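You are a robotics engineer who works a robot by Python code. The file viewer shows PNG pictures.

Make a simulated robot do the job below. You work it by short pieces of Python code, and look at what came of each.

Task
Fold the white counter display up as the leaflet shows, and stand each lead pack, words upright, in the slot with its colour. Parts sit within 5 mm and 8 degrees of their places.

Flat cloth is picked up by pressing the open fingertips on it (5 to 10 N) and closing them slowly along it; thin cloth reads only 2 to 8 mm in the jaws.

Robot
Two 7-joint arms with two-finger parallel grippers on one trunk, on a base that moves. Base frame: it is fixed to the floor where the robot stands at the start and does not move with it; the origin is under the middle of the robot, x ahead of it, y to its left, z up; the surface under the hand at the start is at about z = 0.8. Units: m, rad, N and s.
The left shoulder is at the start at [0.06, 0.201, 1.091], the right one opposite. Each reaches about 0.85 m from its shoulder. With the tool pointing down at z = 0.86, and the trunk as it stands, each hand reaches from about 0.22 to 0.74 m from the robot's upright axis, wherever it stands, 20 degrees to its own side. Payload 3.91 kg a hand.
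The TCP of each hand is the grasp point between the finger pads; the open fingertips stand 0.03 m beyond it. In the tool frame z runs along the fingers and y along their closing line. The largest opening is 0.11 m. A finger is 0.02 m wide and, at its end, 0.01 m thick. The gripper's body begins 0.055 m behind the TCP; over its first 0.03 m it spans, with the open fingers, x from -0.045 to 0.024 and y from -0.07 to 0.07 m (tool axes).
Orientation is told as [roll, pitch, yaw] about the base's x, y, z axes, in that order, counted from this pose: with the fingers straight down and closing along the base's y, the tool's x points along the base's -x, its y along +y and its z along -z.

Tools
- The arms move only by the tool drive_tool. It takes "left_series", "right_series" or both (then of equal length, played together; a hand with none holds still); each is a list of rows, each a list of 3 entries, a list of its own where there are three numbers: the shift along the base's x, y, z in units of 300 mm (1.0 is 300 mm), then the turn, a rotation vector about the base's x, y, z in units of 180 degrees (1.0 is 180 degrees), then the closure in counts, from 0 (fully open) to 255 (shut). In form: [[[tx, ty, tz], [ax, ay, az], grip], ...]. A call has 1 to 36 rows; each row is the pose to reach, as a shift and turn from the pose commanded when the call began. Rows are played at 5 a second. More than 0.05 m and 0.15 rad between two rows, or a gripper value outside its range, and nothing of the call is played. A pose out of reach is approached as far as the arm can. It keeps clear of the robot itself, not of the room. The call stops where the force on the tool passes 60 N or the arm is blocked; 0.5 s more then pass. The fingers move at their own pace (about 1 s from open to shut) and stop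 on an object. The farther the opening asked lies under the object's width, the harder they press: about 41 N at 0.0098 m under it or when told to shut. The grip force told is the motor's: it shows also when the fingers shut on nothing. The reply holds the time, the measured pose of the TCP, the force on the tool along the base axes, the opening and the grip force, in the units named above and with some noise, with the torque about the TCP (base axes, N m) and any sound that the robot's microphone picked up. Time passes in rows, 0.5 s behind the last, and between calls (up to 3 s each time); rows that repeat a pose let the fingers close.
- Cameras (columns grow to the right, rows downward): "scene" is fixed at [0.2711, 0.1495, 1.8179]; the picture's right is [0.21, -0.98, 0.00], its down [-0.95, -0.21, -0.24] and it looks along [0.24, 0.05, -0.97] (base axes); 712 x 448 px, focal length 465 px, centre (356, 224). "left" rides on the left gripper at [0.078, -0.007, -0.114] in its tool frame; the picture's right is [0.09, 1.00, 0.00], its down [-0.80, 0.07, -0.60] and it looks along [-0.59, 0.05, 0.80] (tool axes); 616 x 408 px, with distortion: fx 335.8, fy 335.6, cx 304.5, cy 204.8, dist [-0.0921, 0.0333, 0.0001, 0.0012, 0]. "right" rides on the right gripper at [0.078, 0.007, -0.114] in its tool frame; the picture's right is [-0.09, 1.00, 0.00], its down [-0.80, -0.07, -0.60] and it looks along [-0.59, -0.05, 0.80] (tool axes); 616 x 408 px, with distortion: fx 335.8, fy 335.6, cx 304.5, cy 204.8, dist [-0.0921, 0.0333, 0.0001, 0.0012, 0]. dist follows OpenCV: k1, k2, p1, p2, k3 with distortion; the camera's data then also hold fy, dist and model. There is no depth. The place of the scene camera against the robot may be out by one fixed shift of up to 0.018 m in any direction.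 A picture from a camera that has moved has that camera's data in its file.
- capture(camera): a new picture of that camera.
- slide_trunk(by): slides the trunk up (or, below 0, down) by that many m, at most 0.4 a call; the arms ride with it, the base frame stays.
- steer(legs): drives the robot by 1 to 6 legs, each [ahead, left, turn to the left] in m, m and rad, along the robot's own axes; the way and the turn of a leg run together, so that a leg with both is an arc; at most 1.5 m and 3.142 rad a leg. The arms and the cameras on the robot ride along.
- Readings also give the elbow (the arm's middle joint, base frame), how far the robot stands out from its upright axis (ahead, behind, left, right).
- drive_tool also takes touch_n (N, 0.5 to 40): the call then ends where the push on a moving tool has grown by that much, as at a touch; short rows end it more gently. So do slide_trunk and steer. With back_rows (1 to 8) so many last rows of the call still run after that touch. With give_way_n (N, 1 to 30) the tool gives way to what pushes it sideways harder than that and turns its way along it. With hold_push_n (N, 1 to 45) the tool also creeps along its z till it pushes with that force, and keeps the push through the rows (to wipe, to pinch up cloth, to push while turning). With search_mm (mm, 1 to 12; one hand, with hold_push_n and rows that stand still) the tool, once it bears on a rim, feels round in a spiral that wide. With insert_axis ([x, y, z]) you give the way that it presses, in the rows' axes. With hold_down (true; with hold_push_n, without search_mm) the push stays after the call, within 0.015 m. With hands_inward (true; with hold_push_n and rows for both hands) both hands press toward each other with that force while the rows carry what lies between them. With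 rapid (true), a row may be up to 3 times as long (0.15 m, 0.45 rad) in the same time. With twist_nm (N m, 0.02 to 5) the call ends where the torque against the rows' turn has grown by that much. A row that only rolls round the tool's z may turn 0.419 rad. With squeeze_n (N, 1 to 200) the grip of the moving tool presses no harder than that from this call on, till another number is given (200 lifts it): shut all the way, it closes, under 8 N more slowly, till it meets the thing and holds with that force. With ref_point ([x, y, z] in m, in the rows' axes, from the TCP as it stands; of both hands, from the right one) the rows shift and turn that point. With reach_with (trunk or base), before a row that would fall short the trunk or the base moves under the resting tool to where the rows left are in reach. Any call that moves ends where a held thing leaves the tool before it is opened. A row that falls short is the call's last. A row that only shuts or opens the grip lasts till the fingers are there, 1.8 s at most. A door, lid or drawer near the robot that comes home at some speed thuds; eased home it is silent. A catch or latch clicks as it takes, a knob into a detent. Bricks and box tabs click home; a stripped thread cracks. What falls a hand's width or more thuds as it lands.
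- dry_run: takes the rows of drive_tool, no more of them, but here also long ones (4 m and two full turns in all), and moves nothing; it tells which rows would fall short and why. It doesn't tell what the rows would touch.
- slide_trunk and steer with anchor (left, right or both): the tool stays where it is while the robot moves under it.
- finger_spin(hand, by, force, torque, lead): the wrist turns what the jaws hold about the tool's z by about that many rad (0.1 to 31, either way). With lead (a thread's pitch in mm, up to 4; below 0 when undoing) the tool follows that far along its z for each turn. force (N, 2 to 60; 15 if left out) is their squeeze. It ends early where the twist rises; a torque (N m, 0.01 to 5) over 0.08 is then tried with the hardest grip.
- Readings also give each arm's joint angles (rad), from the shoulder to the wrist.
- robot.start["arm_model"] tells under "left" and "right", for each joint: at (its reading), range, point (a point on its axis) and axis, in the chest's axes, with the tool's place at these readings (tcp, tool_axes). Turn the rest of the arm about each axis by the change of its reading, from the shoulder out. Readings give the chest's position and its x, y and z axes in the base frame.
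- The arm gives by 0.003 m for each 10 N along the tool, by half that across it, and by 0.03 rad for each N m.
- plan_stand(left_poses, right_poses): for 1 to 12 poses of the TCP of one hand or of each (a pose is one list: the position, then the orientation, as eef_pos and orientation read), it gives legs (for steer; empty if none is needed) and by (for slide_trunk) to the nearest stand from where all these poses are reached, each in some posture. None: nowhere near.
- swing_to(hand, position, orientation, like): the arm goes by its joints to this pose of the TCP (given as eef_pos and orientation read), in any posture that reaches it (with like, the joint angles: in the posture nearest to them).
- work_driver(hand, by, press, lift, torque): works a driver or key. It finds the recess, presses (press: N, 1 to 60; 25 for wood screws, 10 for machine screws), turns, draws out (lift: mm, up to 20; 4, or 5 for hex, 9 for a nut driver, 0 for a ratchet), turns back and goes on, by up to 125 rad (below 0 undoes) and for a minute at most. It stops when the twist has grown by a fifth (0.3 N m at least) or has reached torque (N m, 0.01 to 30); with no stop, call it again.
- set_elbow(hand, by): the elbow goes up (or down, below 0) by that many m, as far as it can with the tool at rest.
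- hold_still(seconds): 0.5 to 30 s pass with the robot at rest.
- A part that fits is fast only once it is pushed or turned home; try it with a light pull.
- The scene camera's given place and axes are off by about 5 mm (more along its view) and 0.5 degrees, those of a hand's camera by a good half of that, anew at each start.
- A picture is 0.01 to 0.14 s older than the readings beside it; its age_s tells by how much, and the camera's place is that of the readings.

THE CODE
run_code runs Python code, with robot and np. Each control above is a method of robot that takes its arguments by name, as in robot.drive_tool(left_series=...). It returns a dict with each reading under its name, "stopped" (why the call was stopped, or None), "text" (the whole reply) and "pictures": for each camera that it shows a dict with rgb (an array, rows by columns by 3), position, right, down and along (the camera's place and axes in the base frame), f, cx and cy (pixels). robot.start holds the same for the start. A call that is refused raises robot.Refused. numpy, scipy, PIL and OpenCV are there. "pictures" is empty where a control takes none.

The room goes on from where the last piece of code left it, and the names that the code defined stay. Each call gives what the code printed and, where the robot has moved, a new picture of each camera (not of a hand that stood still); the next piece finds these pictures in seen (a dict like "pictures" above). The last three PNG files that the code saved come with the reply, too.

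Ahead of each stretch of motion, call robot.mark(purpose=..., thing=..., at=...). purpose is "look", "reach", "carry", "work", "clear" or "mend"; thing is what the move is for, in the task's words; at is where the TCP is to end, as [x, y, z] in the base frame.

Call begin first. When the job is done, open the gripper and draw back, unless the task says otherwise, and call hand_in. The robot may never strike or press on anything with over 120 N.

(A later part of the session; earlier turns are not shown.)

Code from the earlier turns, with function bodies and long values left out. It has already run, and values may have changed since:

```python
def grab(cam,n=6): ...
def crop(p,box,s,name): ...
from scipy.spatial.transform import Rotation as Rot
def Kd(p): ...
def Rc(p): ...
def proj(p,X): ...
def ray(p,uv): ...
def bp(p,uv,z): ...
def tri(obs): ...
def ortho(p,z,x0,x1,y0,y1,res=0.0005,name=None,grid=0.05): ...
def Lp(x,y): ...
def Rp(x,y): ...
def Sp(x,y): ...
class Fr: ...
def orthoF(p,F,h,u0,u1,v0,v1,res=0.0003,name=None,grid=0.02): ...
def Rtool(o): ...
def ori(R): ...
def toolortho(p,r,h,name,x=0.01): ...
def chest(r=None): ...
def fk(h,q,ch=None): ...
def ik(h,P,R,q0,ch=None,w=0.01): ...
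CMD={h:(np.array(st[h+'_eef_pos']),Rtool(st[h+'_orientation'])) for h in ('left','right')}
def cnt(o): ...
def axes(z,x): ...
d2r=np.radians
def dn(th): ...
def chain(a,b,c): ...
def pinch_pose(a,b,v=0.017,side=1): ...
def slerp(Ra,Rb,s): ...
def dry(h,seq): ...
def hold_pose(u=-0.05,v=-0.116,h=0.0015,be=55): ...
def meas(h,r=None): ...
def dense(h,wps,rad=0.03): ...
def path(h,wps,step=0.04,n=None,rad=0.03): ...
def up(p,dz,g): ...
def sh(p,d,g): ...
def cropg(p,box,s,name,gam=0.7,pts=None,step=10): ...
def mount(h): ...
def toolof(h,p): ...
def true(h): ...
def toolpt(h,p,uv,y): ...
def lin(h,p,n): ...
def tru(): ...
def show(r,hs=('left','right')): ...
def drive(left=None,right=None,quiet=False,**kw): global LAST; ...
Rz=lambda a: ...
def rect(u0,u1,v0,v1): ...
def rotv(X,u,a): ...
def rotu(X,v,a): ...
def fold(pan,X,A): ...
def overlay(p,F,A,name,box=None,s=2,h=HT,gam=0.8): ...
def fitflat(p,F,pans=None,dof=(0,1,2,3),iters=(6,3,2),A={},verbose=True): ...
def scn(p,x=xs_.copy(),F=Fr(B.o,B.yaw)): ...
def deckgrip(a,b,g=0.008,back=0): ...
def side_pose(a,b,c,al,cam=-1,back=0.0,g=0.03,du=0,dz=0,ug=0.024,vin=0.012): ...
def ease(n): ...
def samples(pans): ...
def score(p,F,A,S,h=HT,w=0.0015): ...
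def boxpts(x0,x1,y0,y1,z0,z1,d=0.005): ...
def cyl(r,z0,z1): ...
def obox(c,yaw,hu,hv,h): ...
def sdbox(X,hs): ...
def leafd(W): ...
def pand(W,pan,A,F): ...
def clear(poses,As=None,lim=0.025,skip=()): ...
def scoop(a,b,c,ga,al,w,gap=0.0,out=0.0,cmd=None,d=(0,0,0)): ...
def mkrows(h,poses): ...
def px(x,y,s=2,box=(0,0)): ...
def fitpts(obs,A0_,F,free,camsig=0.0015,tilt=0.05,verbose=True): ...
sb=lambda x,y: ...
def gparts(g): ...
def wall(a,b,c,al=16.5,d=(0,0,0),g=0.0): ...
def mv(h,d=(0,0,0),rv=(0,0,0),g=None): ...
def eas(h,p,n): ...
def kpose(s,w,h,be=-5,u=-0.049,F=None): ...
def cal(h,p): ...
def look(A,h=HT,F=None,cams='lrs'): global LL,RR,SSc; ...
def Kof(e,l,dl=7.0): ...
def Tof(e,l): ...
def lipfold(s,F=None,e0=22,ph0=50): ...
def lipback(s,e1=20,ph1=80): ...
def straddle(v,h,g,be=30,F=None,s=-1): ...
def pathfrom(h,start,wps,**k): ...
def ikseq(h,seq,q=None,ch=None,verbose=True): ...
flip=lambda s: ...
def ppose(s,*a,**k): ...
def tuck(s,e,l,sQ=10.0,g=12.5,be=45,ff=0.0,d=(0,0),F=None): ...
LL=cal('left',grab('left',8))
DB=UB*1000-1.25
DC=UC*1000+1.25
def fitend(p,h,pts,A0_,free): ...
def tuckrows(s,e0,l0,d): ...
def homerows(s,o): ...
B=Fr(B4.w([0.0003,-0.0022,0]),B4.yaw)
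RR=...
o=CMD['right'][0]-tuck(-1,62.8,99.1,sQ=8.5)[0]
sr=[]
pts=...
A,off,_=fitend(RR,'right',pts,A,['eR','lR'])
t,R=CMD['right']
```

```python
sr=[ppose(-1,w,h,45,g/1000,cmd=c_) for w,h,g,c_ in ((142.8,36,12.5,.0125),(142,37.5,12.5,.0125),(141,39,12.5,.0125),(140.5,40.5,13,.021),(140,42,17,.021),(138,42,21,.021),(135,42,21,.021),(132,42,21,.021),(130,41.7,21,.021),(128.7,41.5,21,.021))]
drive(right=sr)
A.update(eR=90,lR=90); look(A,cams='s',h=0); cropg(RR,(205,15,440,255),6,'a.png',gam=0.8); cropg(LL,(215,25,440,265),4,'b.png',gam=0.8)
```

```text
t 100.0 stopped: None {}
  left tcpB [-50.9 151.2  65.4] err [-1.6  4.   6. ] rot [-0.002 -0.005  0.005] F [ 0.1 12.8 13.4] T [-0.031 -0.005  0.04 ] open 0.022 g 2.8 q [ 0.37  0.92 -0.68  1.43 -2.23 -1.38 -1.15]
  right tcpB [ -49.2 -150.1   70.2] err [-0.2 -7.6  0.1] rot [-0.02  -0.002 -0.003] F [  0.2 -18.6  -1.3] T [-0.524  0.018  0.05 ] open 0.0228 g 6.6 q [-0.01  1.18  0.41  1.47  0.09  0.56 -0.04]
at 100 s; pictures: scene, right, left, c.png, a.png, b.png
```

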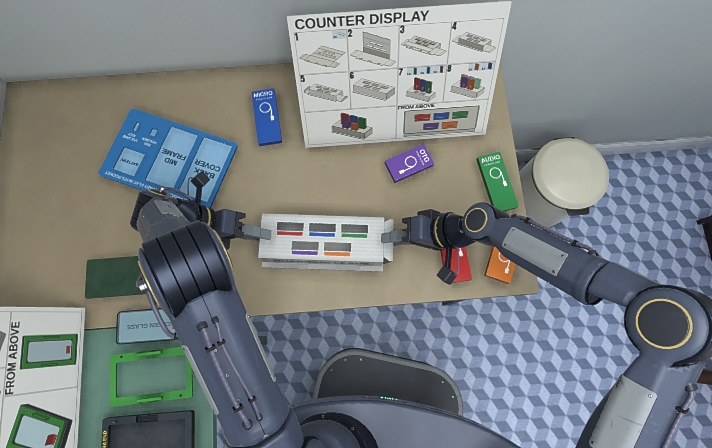

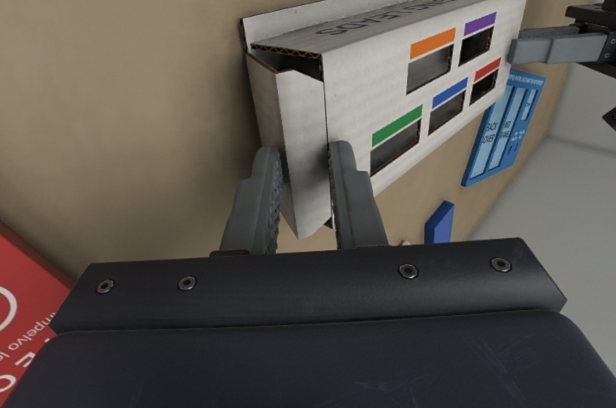

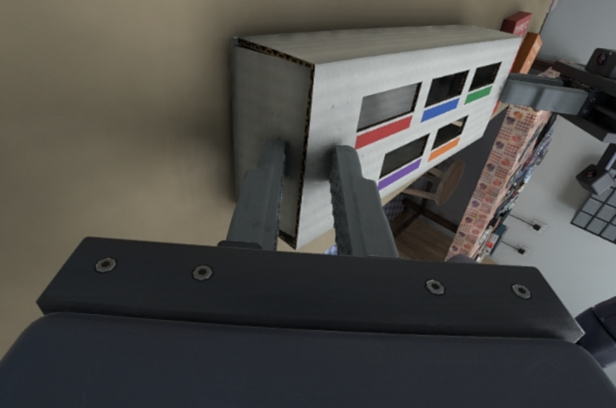

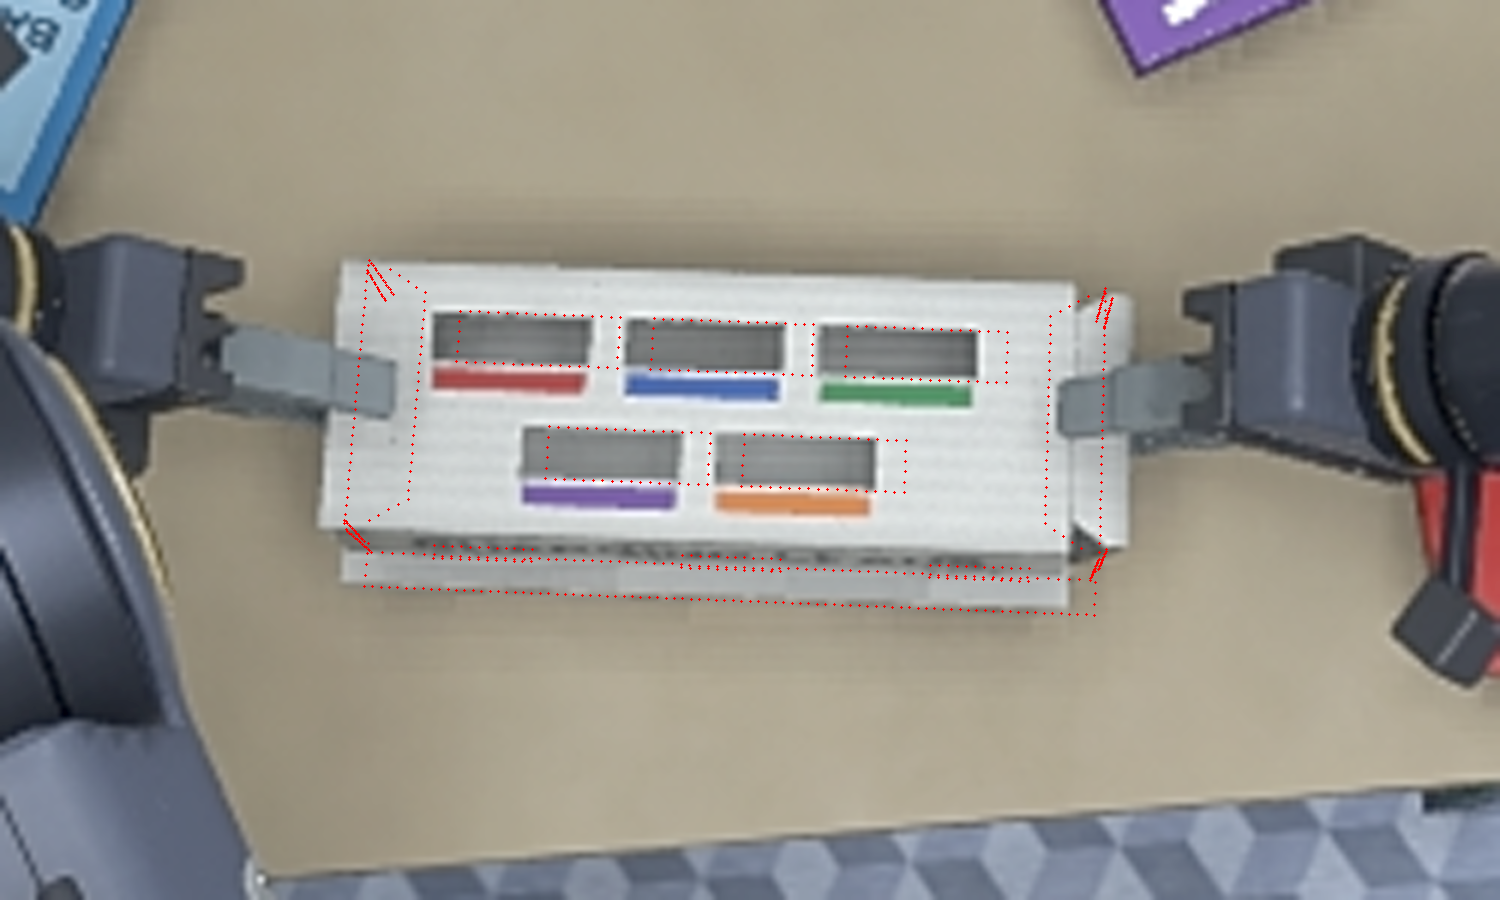

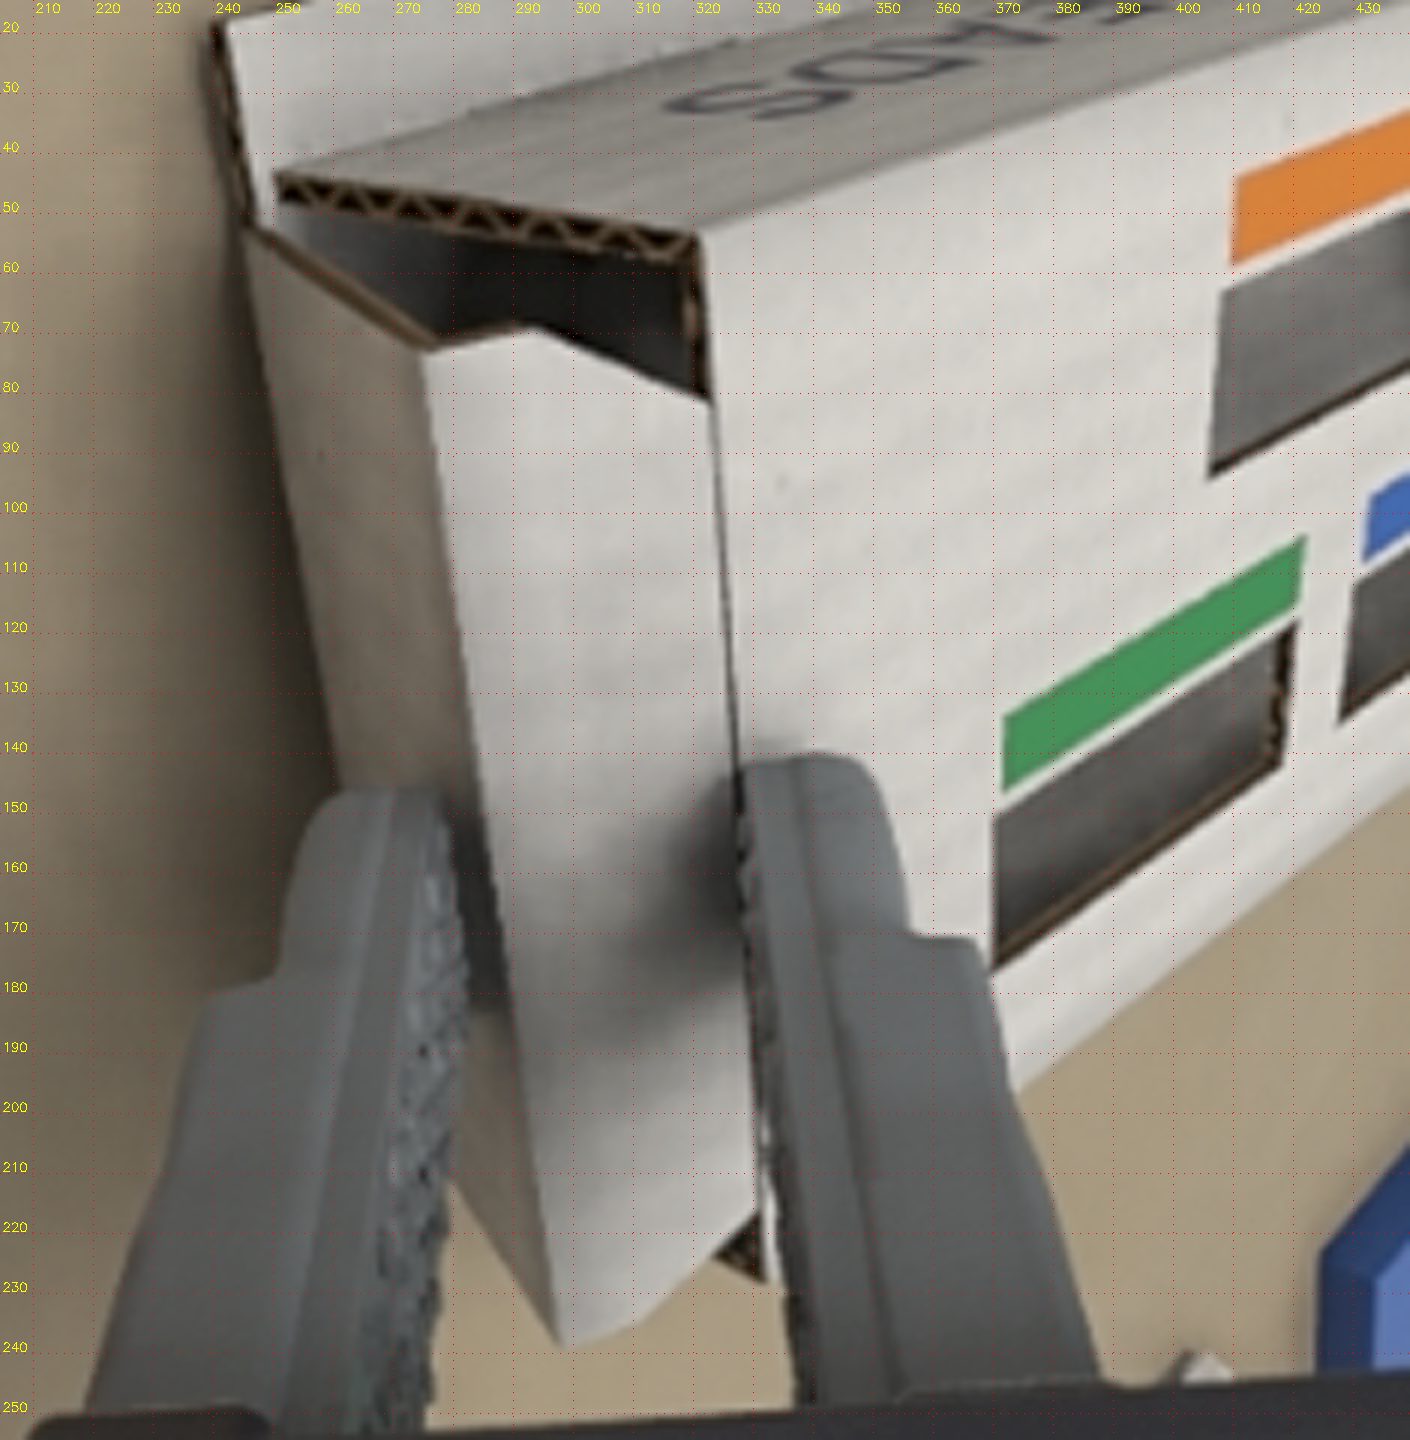

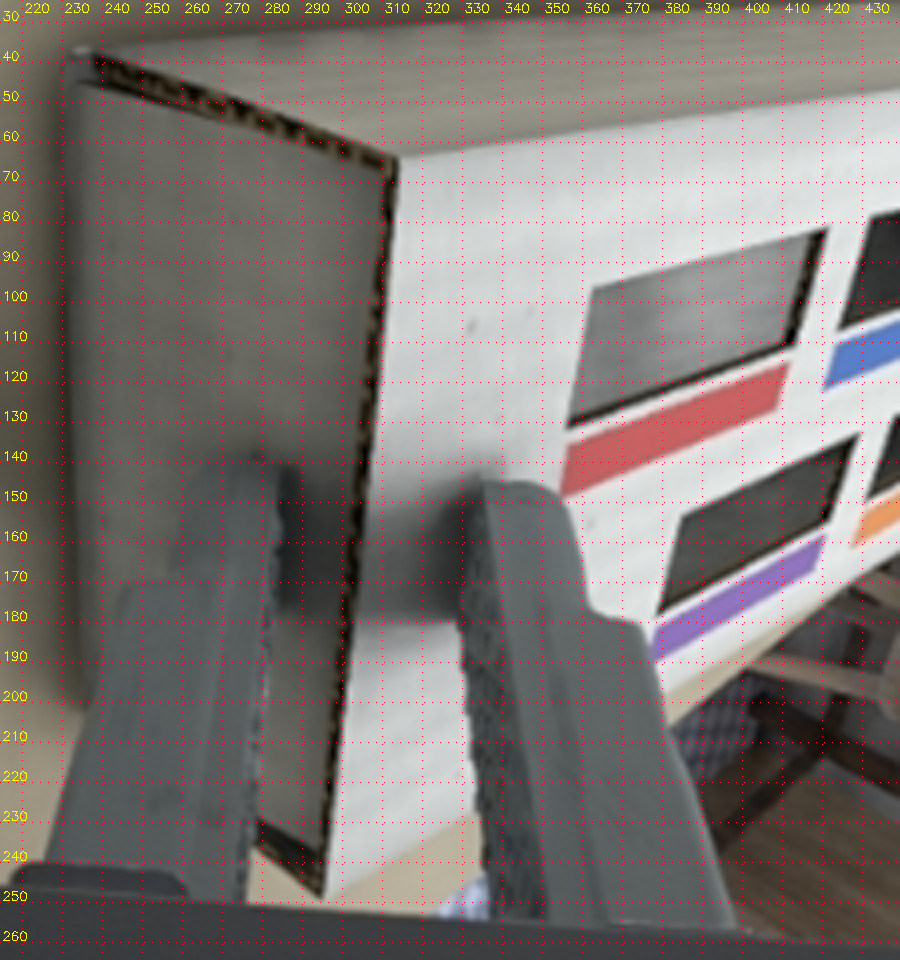

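```python
pts=[('deck',(DC,-131,0),(321.3,53)),('deck',(DB,-131,0),(333,229)),('front',(191.3,-131,0),(250,42.7)),('deck',(64.6,-96.8,0),(369.7,176.5)),('deck',(83,-40.2,0),(420.8,117.5)),('deck',(105.1,-62.5,0),(405.7,94.5)),('floor',(-110,-133,2.5),(242.3,18)),
('lipR',(-94,-178.5,0),(275.5,73.3)),('lipR',(-86,-200,0),(322.5,81.5)),('lipR',(-94,-187,0),(294,69)),('lipR',(-3.5,-178.5,0),(298.5,239.5))]
A,off,sh_=fitend(RR,'right',pts,A,['eR','lR']); print(Tof(A['eR'],A['lR']))
t,R=CMD['right']; 
for sg in (1,-1): print((B.l(t+R@np.array([0,sg*0.0114,0.03]))*1000+off).round(1))
obs=[(RR,)+p_ for p_ in pts]+[(SSc,'deck',(64.6,96.8,0),sb(433,313)),(SSc,'deck',(DB,131,0),sb(343,262)),(SSc,'deck',(DB,-131,0),sb(1075,284)),(SSc,'floor',(-110,-133,2.5),sb(1067,606)),(SSc,'floor',(-110,133,2.5),sb(341,581)),
(LL,'deck',(DB,131,0),(314,63.5)),(LL,'deck',(DC,131,0),(295,249.5)),(LL,'deck',(83,96.8,0),(355.5,132)),(LL,'deck',(64.6,40.2,0),(421.5,81)),(LL,'deck',(123.5,62.5,0),(378,178.5)),(LL,'back',(-0.7,131,0),(236,36.5))]
x,A7=fitpts(obs,A,B,['eR','lR'],tilt=0.03)
```

```text
box shift [-1.  11.5  2.3] {'eR': 68.2, 'lR': 94.7} hand vs cmd in box frame [  0.9 -19.1  -2.3] res [0.4 1.5 1.3 2.3 1.9 1.9 0.8 1.4 1.1 1.3 1.1]
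[130.7333  52.1481]
[ -48.1 -132.3   54.7]
[ -48.1 -148.4   38.6]
shift [-0.7 10.   0.1] rpy [-0.88 -0.26  0.37] {'a': 90, 'b': 90, 'c': 90, 'eR': 67.5, 'lR': 94.2, 'eL': 92, 'lL': 88} cam [[1.0, -1.5, -0.8], [-1.6, 0.2, 1.4], [0.4, 1.4, -0.3]]
res [1.4 0.4 2.1 1.5 0.4 1.1 1.2 1.4 1.  1.1 0.3 0.4 1.  1.  1.6 2.2 0.4 2.  1.1 2.1 0.5 1.5]
at 100 s; pictures: none, as the robot has not moved
```

```python
sr=[ppose(-1,w,h,be,g/1000,cmd=c_) for w,h,be,g,c_ in ((130,40.5,46,21,.021),(131.5,38.5,49,21,.021),(132.5,37,52,20,.017),(133,36,54,16,.013),(133,35,55,12.5,.009),(133,34,55,10.5,.009))]
robot.mark(purpose='mend',thing='counter display: right lip caught on the deck edge',at=list(map(float,sr[-1][0])))
drive(right=sr)
look(A,cams='',h=0); cropg(RR,(205,15,440,255),6,'a.png',gam=0.8)
```

```text
t 101.9 stopped: None {}
  left tcpB [-50.8 150.3  65. ] err [-1.5  3.1  5.7] rot [-0.006 -0.005  0.004] F [ 0.5  9.1 12.7] T [-0.079  0.013  0.03 ] open 0.0216 g 2.1 q [ 0.37  0.92 -0.68  1.43 -2.23 -1.38 -1.15]
  right tcpB [ -48.9 -157.3   59.2] err [ 0.1 -2.7  3.7] rot [ 0.004 -0.004 -0.001] F [ 1.7 -5.5  9.1] T [0.092 0.005 0.03 ] open 0.0114 g 6.5 q [ 0.19  1.3   0.56  1.46  0.12  0.58 -0.23]
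at 102 s; pictures: scene, right, a.png
```

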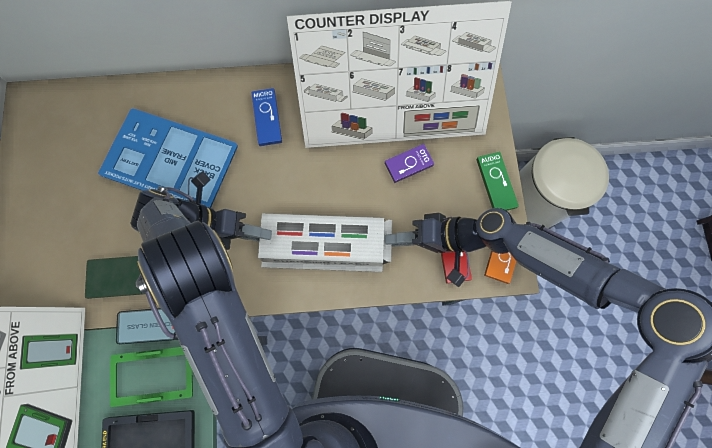

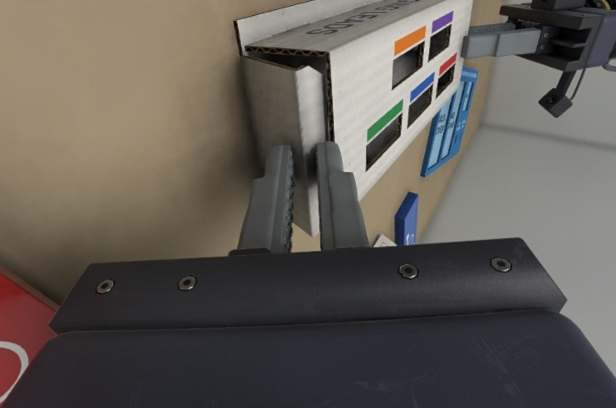

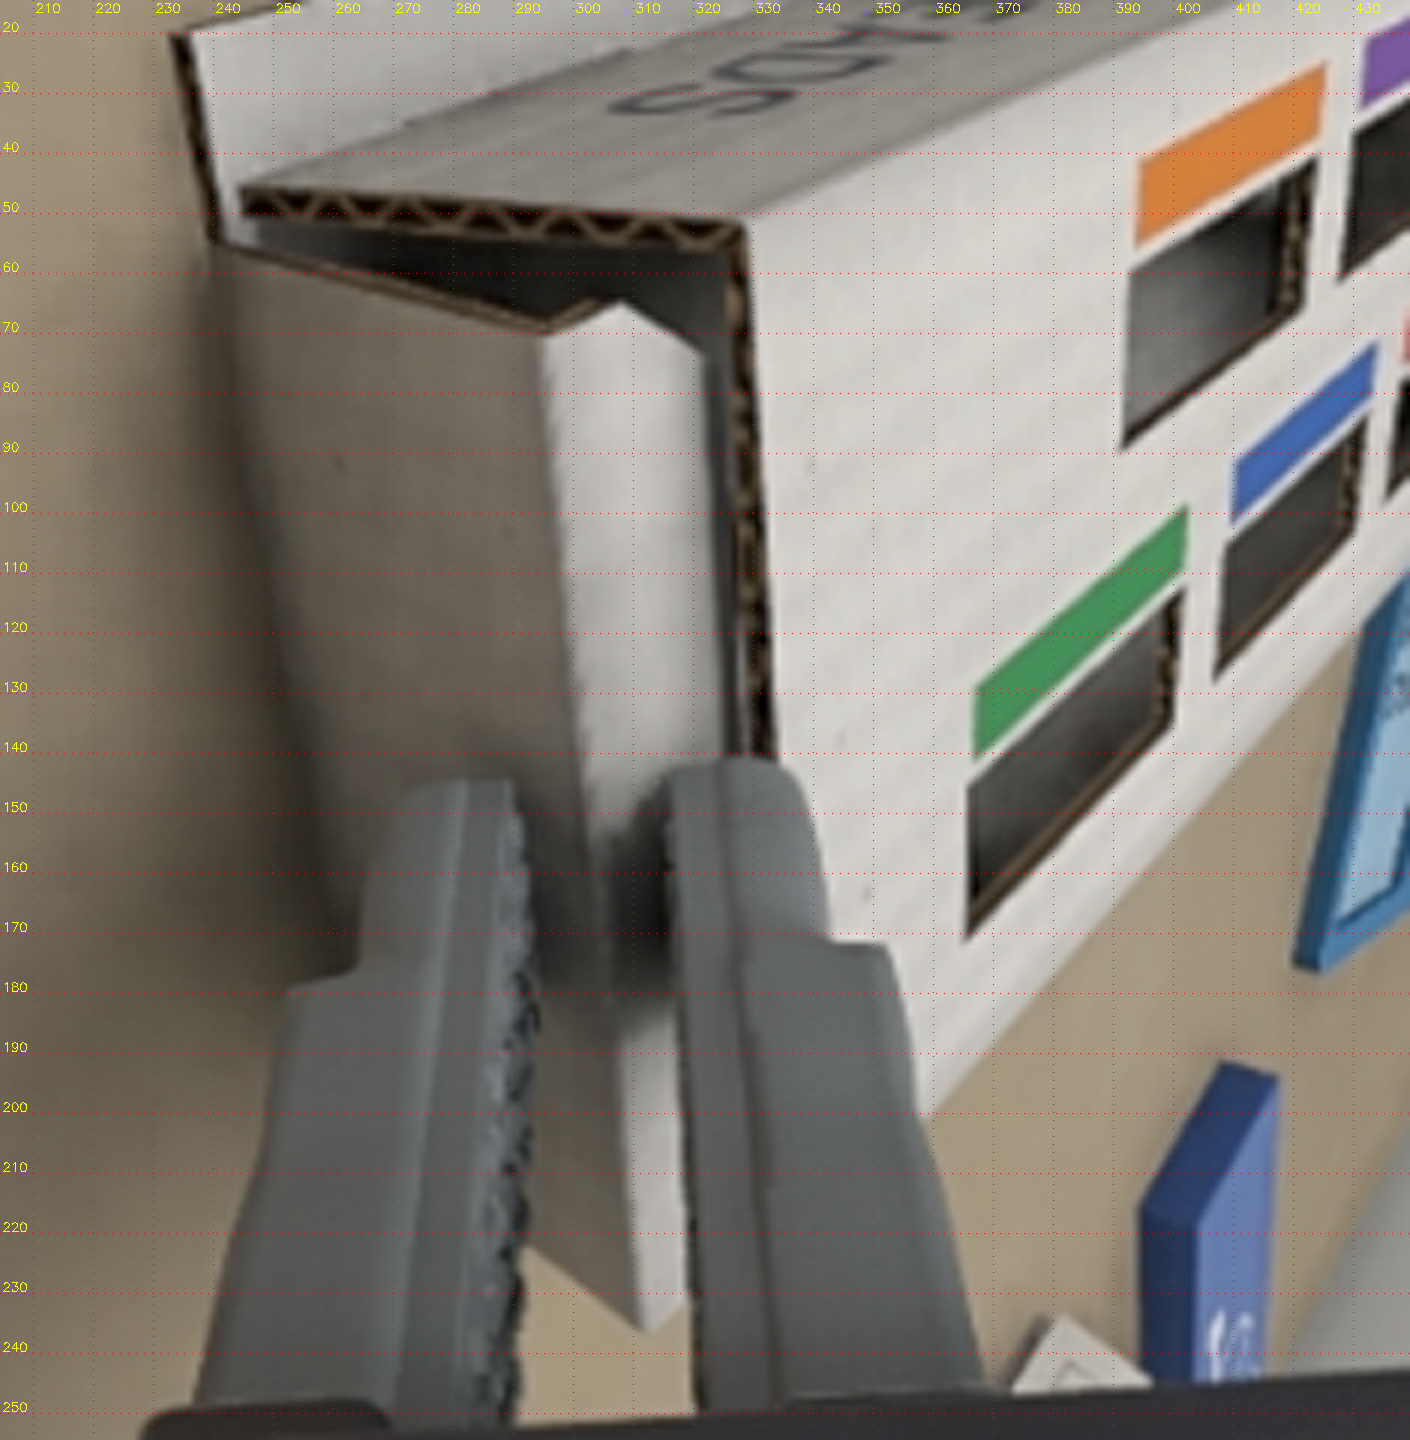

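```python
pts=[('deck',(DC,-131,0),(329,51.2)),('front',(191.3,-131,0),(244.3,45.2)),('deck',(64.6,-96.8,0),(365,172)),('deck',(83,-40.2,0),(402,112)),('deck',(105.1,-62.5,0),(391,90)),('deck',(123.5,-6,0),(424.3,40)),('floor',(-110,-133,2.5),(236,19.5)),
('lipR',(-94,-178.5,0),(294.5,70.5)),('lipR',(-86,-200,0),(321.7,73.3)),('lipR',(-94,-187,0),(308.3,64.7)),('lipR',(-3.5,-178.5,0),(312,237))]
A,off,sh_=fitend(RR,'right',pts,A,['eR','lR']); print(Tof(A['eR'],A['lR']))
t,R=CMD['right']; 
for sg in (1,-1): print((B.l(t+R@np.array([0,sg*0.0057,0.03]))*1000+off).round(1))
cropg(LL,(215,25,440,265),4,'b.png',gam=0.8)
```

```text
box shift [-1.2 10.7 -0.6] {'eR': 70.5, 'lR': 113.4} hand vs cmd in box frame [  1.3 -13.4   4.3] res [2.1 0.3 0.7 0.7 1.  1.3 0.5 1.7 0.9 2.5 0.6]
[127.6284  45.471 ]
[ -47.7 -140.1   47.3]
[ -47.7 -146.7   37.9]
at 102 s; pictures: b.png
```

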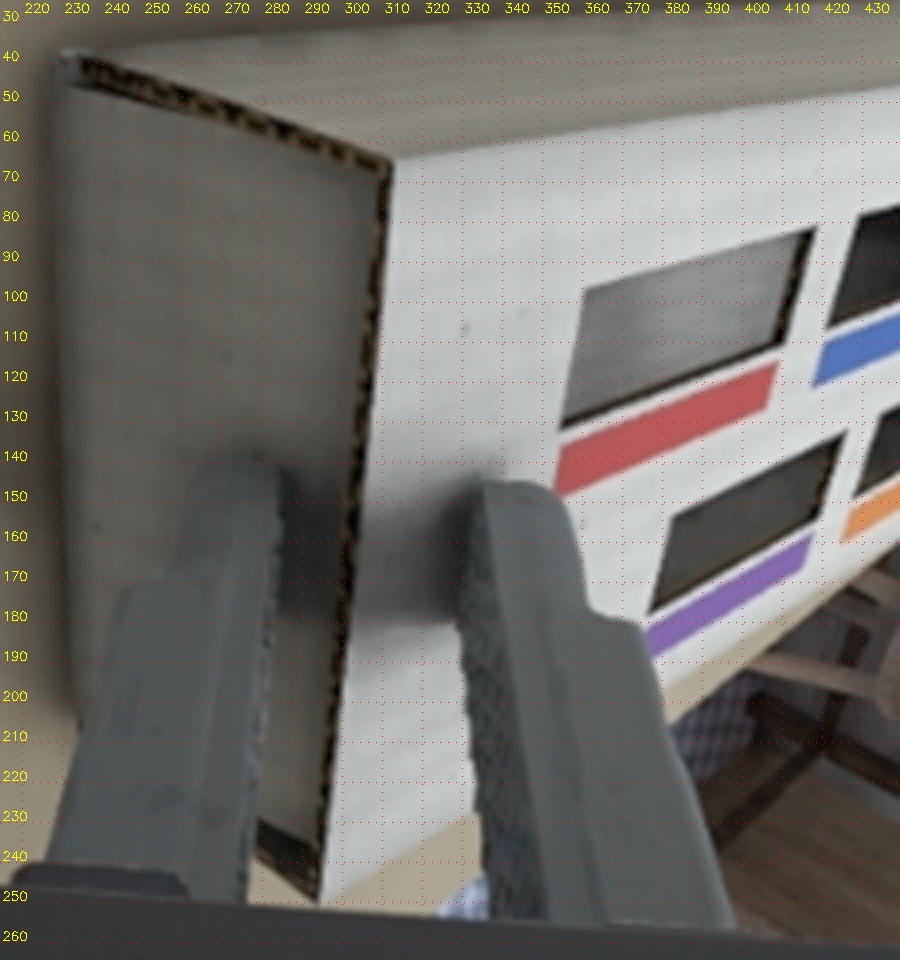

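```python
c=CMD['left']; Qs=[c[0]+c[1]@np.array([0,sg*0.011,0.03]) for sg in (1,-1)]; Qw=max(Qs,key=lambda q:q[2])
def rotabout(c,o,rv,g):
    Rr=Rot.from_rotvec(B.R@d2r(np.array(rv,float))).as_matrix(); return (o+Rr@(c[0]-o),Rr@c[1],g)
tl=rotabout(c,Qw,(8,0,0),0.021); print(B.R.T@tl[1][:,2],B.R.T@c[1][:,2])
assert tl[1][2,2]<c[1][2,2]
sl=[rotabout(c,Qw,(8*t_,0,0),0.021) for t_ in ease(5)]
sr=[ppose(-1,w,h,55,g/1000,cmd=c_) for w,h,g,c_ in ((131.5,34.6,10.5,.009),(130,35.4,10.5,.009),(129.3,36.3,11,.019),(129,37.5,15,.019),(128,38.5,19,.019),(125.5,39,19,.019),(123,39.3,19,.019),(121.3,39.3,19,.019),(120.3,39.2,19,.019))]
robot.mark(purpose='work',thing='counter display: push the right end home',at=list(map(float,sr[-1][0])))
drive(left=sl,right=sr)
A.update(eR=90,lR=90); look(A,cams='',h=0); cropg(RR,(175,10,410,250),6,'a.png',gam=0.8); cropg(LL,(215,25,440,265),6,'b.png',gam=0.7)
```

```text
[-0.     -0.6018 -0.7986] [ 0.     -0.7071 -0.7071]
t 104.1 stopped: None {}
  left tcpB [-50.6 145.9  67.7] err [-1.3  0.9  4.5] rot [-0.005 -0.005  0.006] F [ 0.8  6.3 10.9] T [-0.069  0.012  0.05 ] open 0.0219 g 4.2 q [ 0.26  0.87 -0.74  1.51 -2.26 -1.25 -1.12]
  right tcpB [ -48.8 -146.2   63.2] err [ 0.2 -6.8 -1. ] rot [-0.007 -0.002 -0.003] F [  0.8 -10.8   0.4] T [-0.284 -0.003  0.05 ] open 0.0201 g 3.4 q [ 0.15  1.29  0.55  1.45  0.13  0.56 -0.2 ]
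at 104 s; pictures: scene, right, left, a.png, b.png
```

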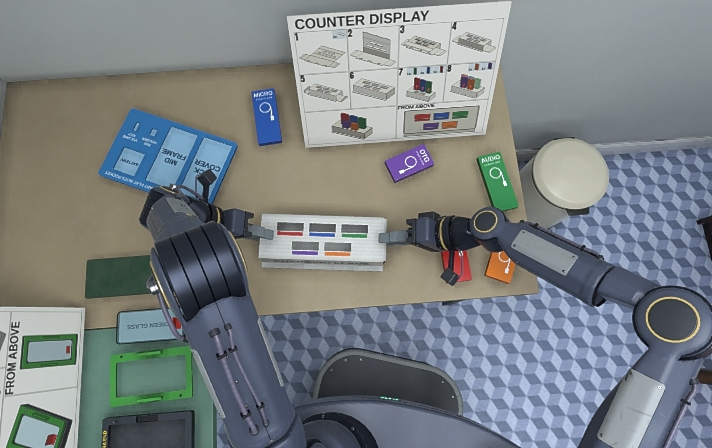

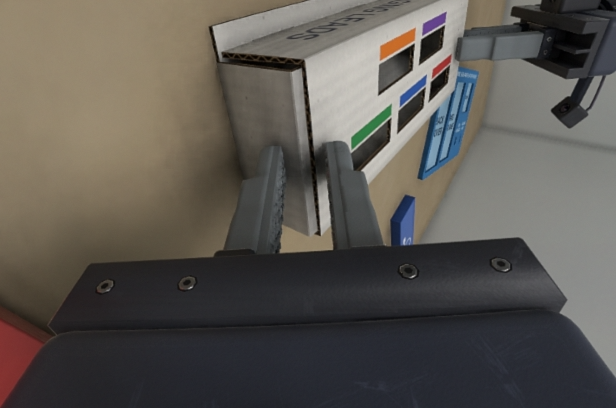

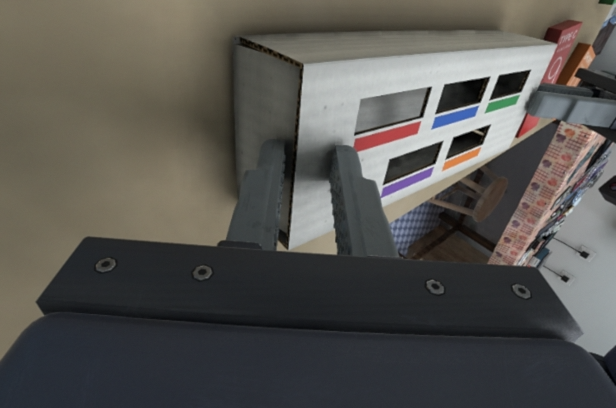

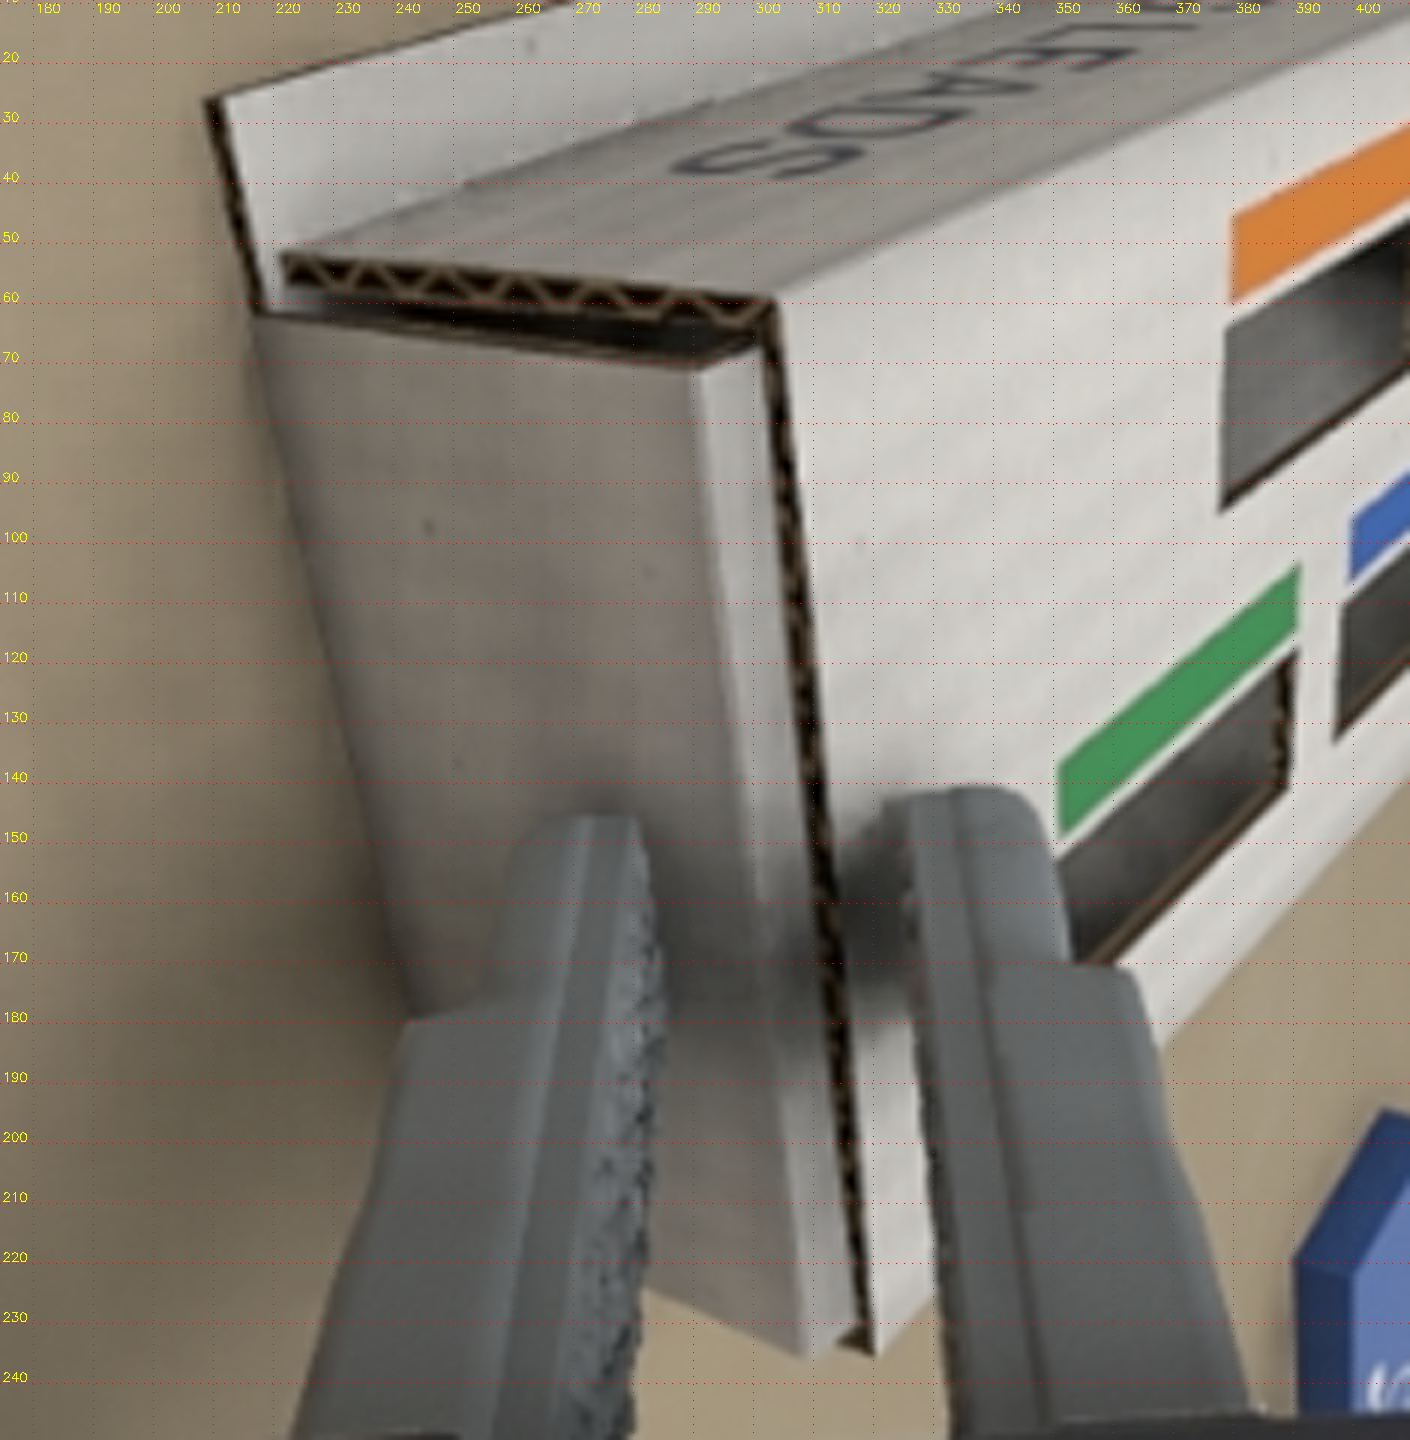

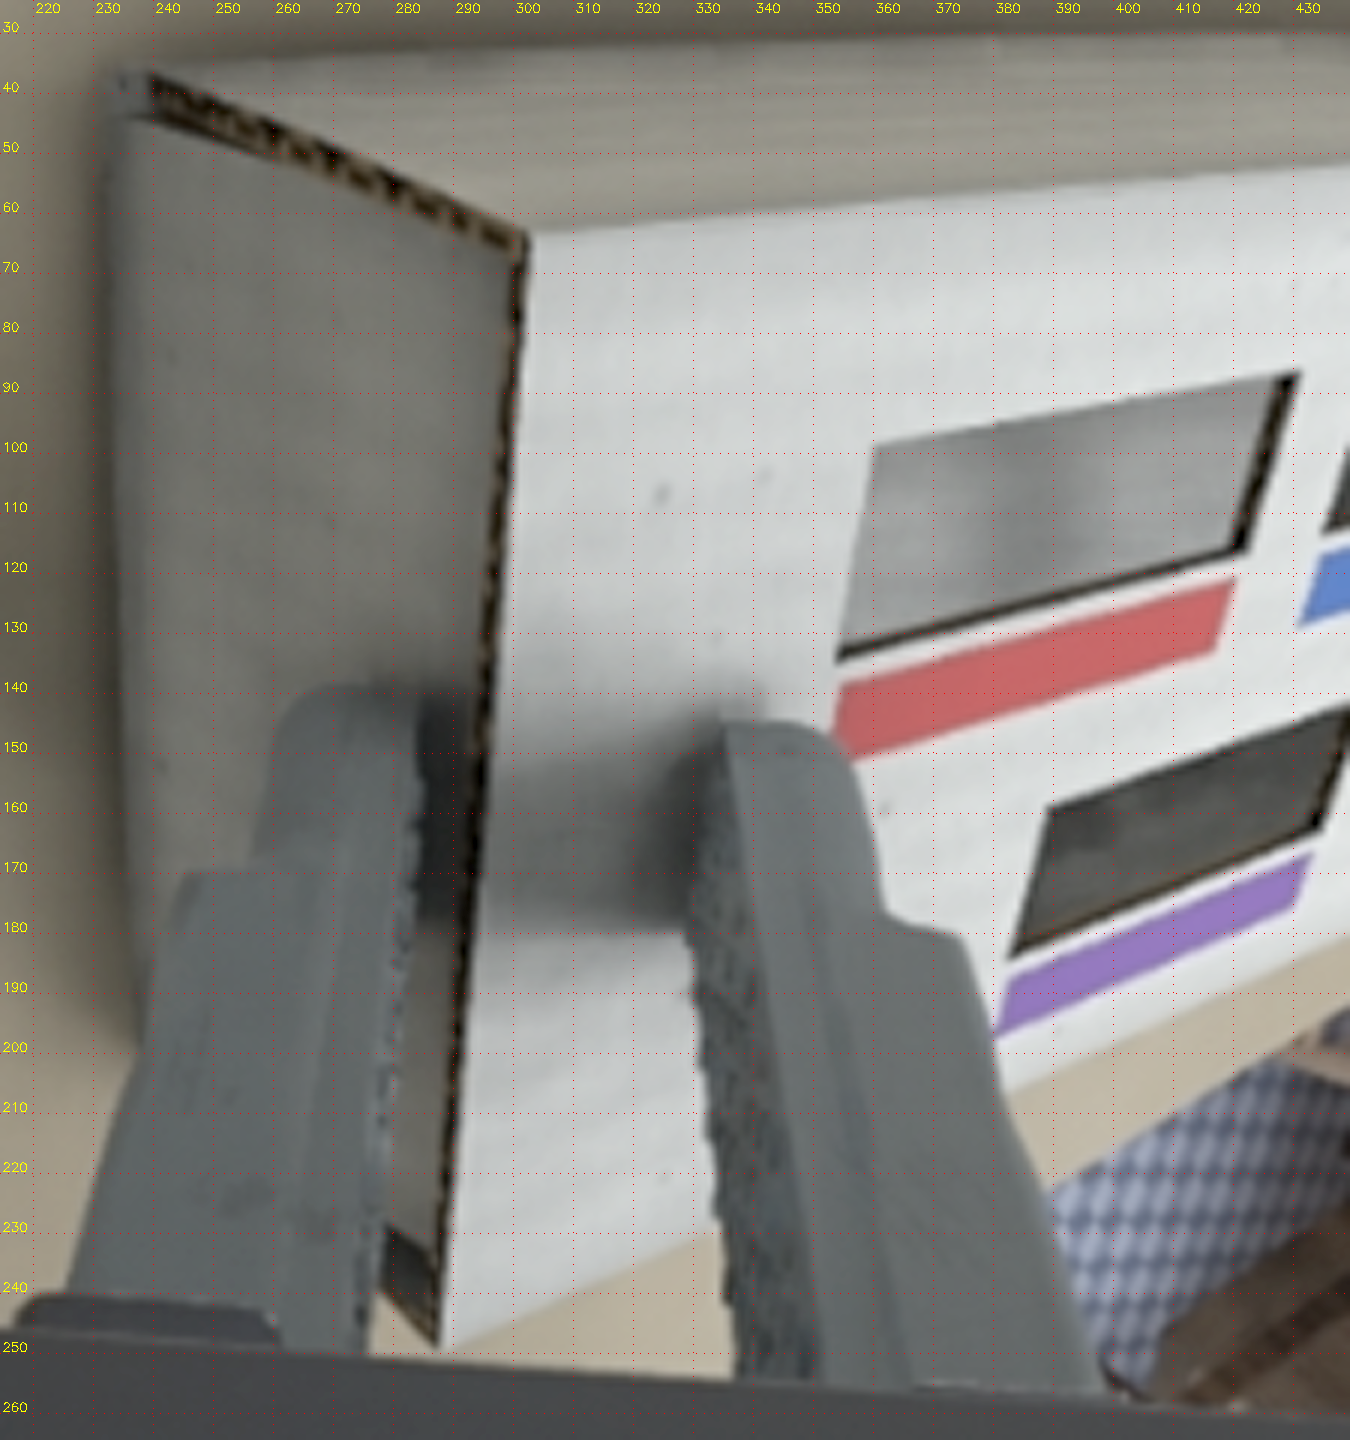

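```python
pts=[('deck',(DC,-131,0),(303.8,58.8)),('deck',(DB,-131,0),(320.3,235.8)),('front',(191.3,-131,0),(221,51.3)),('deck',(83,-40.2,0),(391,117)),('deck',(105.1,-62.5,0),(377.5,95.2)),('floor',(-110,-133,2.5),(211.5,25.5)),
('lipR',(-94,-178.5,0),(291,71.7)),('lipR',(-3.5,-178.5,0),(308.7,236))]
A,off,sh_=fitend(RR,'right',pts,A,['eR'])
ptsL=[('deck',(DB,131,0),(302.8,63)),('deck',(DC,131,0),(287.7,250)),('back',(-0.7,131,0),(239,36)),('deck',(83,96.8,0),(353.5,135.3)),('deck',(64.6,96.8,0),(360,98.3)),('deck',(64.6,40.2,0),(431.7,86)),('deck',(123.5,62.5,0),(382.3,184.7))]
_,offL,shL=fitend(LL,'left',ptsL,A,[])
def onplane(p,uv,u,shf):
    c_=B.l(p['position'])*1000-shf; r_=ray(p,uv)[0]@B.R; return c_+r_*(u-c_[0])/r_[0]
for uv in ((278.7,228),(286.7,233.3)): print('flap front edge',onplane(LL,uv,-94,shL))
for uv in ((278,240.5),(287.7,250)): print('front wall outer edge',onplane(LL,uv,-97.65,shL))
for uv in ((235,44.3),(250,48.7),(263,52.7)): print('flap back edge',onplane(LL,uv,-3.5,shL))
for uv in ((217,62.3),(255,67),(291,71.7)): print('R flap front edge',onplane(RR,uv,-94,sh_))
for uv in ((283,225),(308.7,236)): print('R flap back edge',onplane(RR,uv,-3.5,sh_))
```

```text
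box shift [-0.6  9.6 -1.5] {'eR': 85.9} hand vs cmd in box frame [  0.8 -16.4   0.5] res [2.  0.5 0.5 1.7 1.8 0.5 1.9 0.7]
box shift [-2.   9.1 -3. ] {} hand vs cmd in box frame [ 0.6 -8.2  7.5] res [1.2 1.5 1.1 0.8 0.7 0.4 1.1]
flap front edge [-94.     126.8035  37.4967]
flap front edge [-94.     125.5335  43.5602]
front wall outer edge [-97.65   130.5673  42.7037]
front wall outer edge [-97.65   130.3196  51.7269]
flap back edge [ -3.5    134.2245   4.2687]
flap back edge [ -3.5    132.1935  14.7104]
flap back edge [ -3.5    130.7114  23.4024]
R flap front edge [ -94.     -135.7036    3.675 ]
R flap front edge [ -94.     -137.6869   30.4026]
R flap front edge [ -94.     -139.2313   51.2519]
R flap back edge [  -3.5    -136.2278   30.3508]
R flap back edge [  -3.5    -136.5485   49.0447]
at 104 s; pictures: none, as the robot has not moved
```

```python
drive(right=lin('right',mv('right',(0,1.9,0)),3),quiet=True)
RR=cal('right',grab('right',4)); cropg(RR,(195,40,345,250),4,'c.png',gam=0.8)
hr=mv('right',(0,-4.5,-6),(-6,0,0)); print(B.R.T@hr[1][:,2],B.R.T@CMD['right'][1][:,2])
c=CMD['right']; Qw=max([c[0]+c[1]@np.array([0,sg*0.0095,0.03]) for sg in (1,-1)],key=lambda q:q[2])
sr=[sh(rotabout(c,Qw,(-a_,0,0),0.019),np.array(d_)/1000,0.019) for a_,d_ in ((1,(0,-2,0)),(4,(0,-3.5,0)),(7,(0,-3,-1)),(9,(0,-2,-3.5)),(10,(0,-2,-6.5)))]
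assert sr[-1][1][2,2]<c[1][2,2]
robot.mark(purpose='work',thing='counter display: hold it down by the deck',at=list(map(float,sr[-1][0])))
drive(right=sr,left=lin('left',mv('left',(0,3,0)),2))
look(A,cams='s',h=0); cropg(RR,(175,10,410,250),6,'a.png',gam=0.8)
```

```text
[-0.      0.7547 -0.6561] [-0.      0.8192 -0.5736]
t 106.5 stopped: None {}
  left tcpB [-50.  145.3  68.3] err [-0.7 -2.7  5. ] rot [-0.016 -0.003  0.002] F [ 0.6 -0.3 11.2] T [-0.275 -0.004 -0.04 ] open 0.022 g 4.7 q [ 0.27  0.88 -0.73  1.5  -2.26 -1.27 -1.12]
  right tcpB [ -48.6 -139.1   65.2] err [ 0.4 -1.7  2.5] rot [ 0.011 -0.006 -0.001] F [-0.  -0.3  9. ] T [ 0.261 -0.014 -0.02 ] open 0.0201 g 3.8 q [-0.    1.21  0.43  1.46  0.1   0.55 -0.06]
at 107 s; pictures: scene, right, c.png, a.png
```

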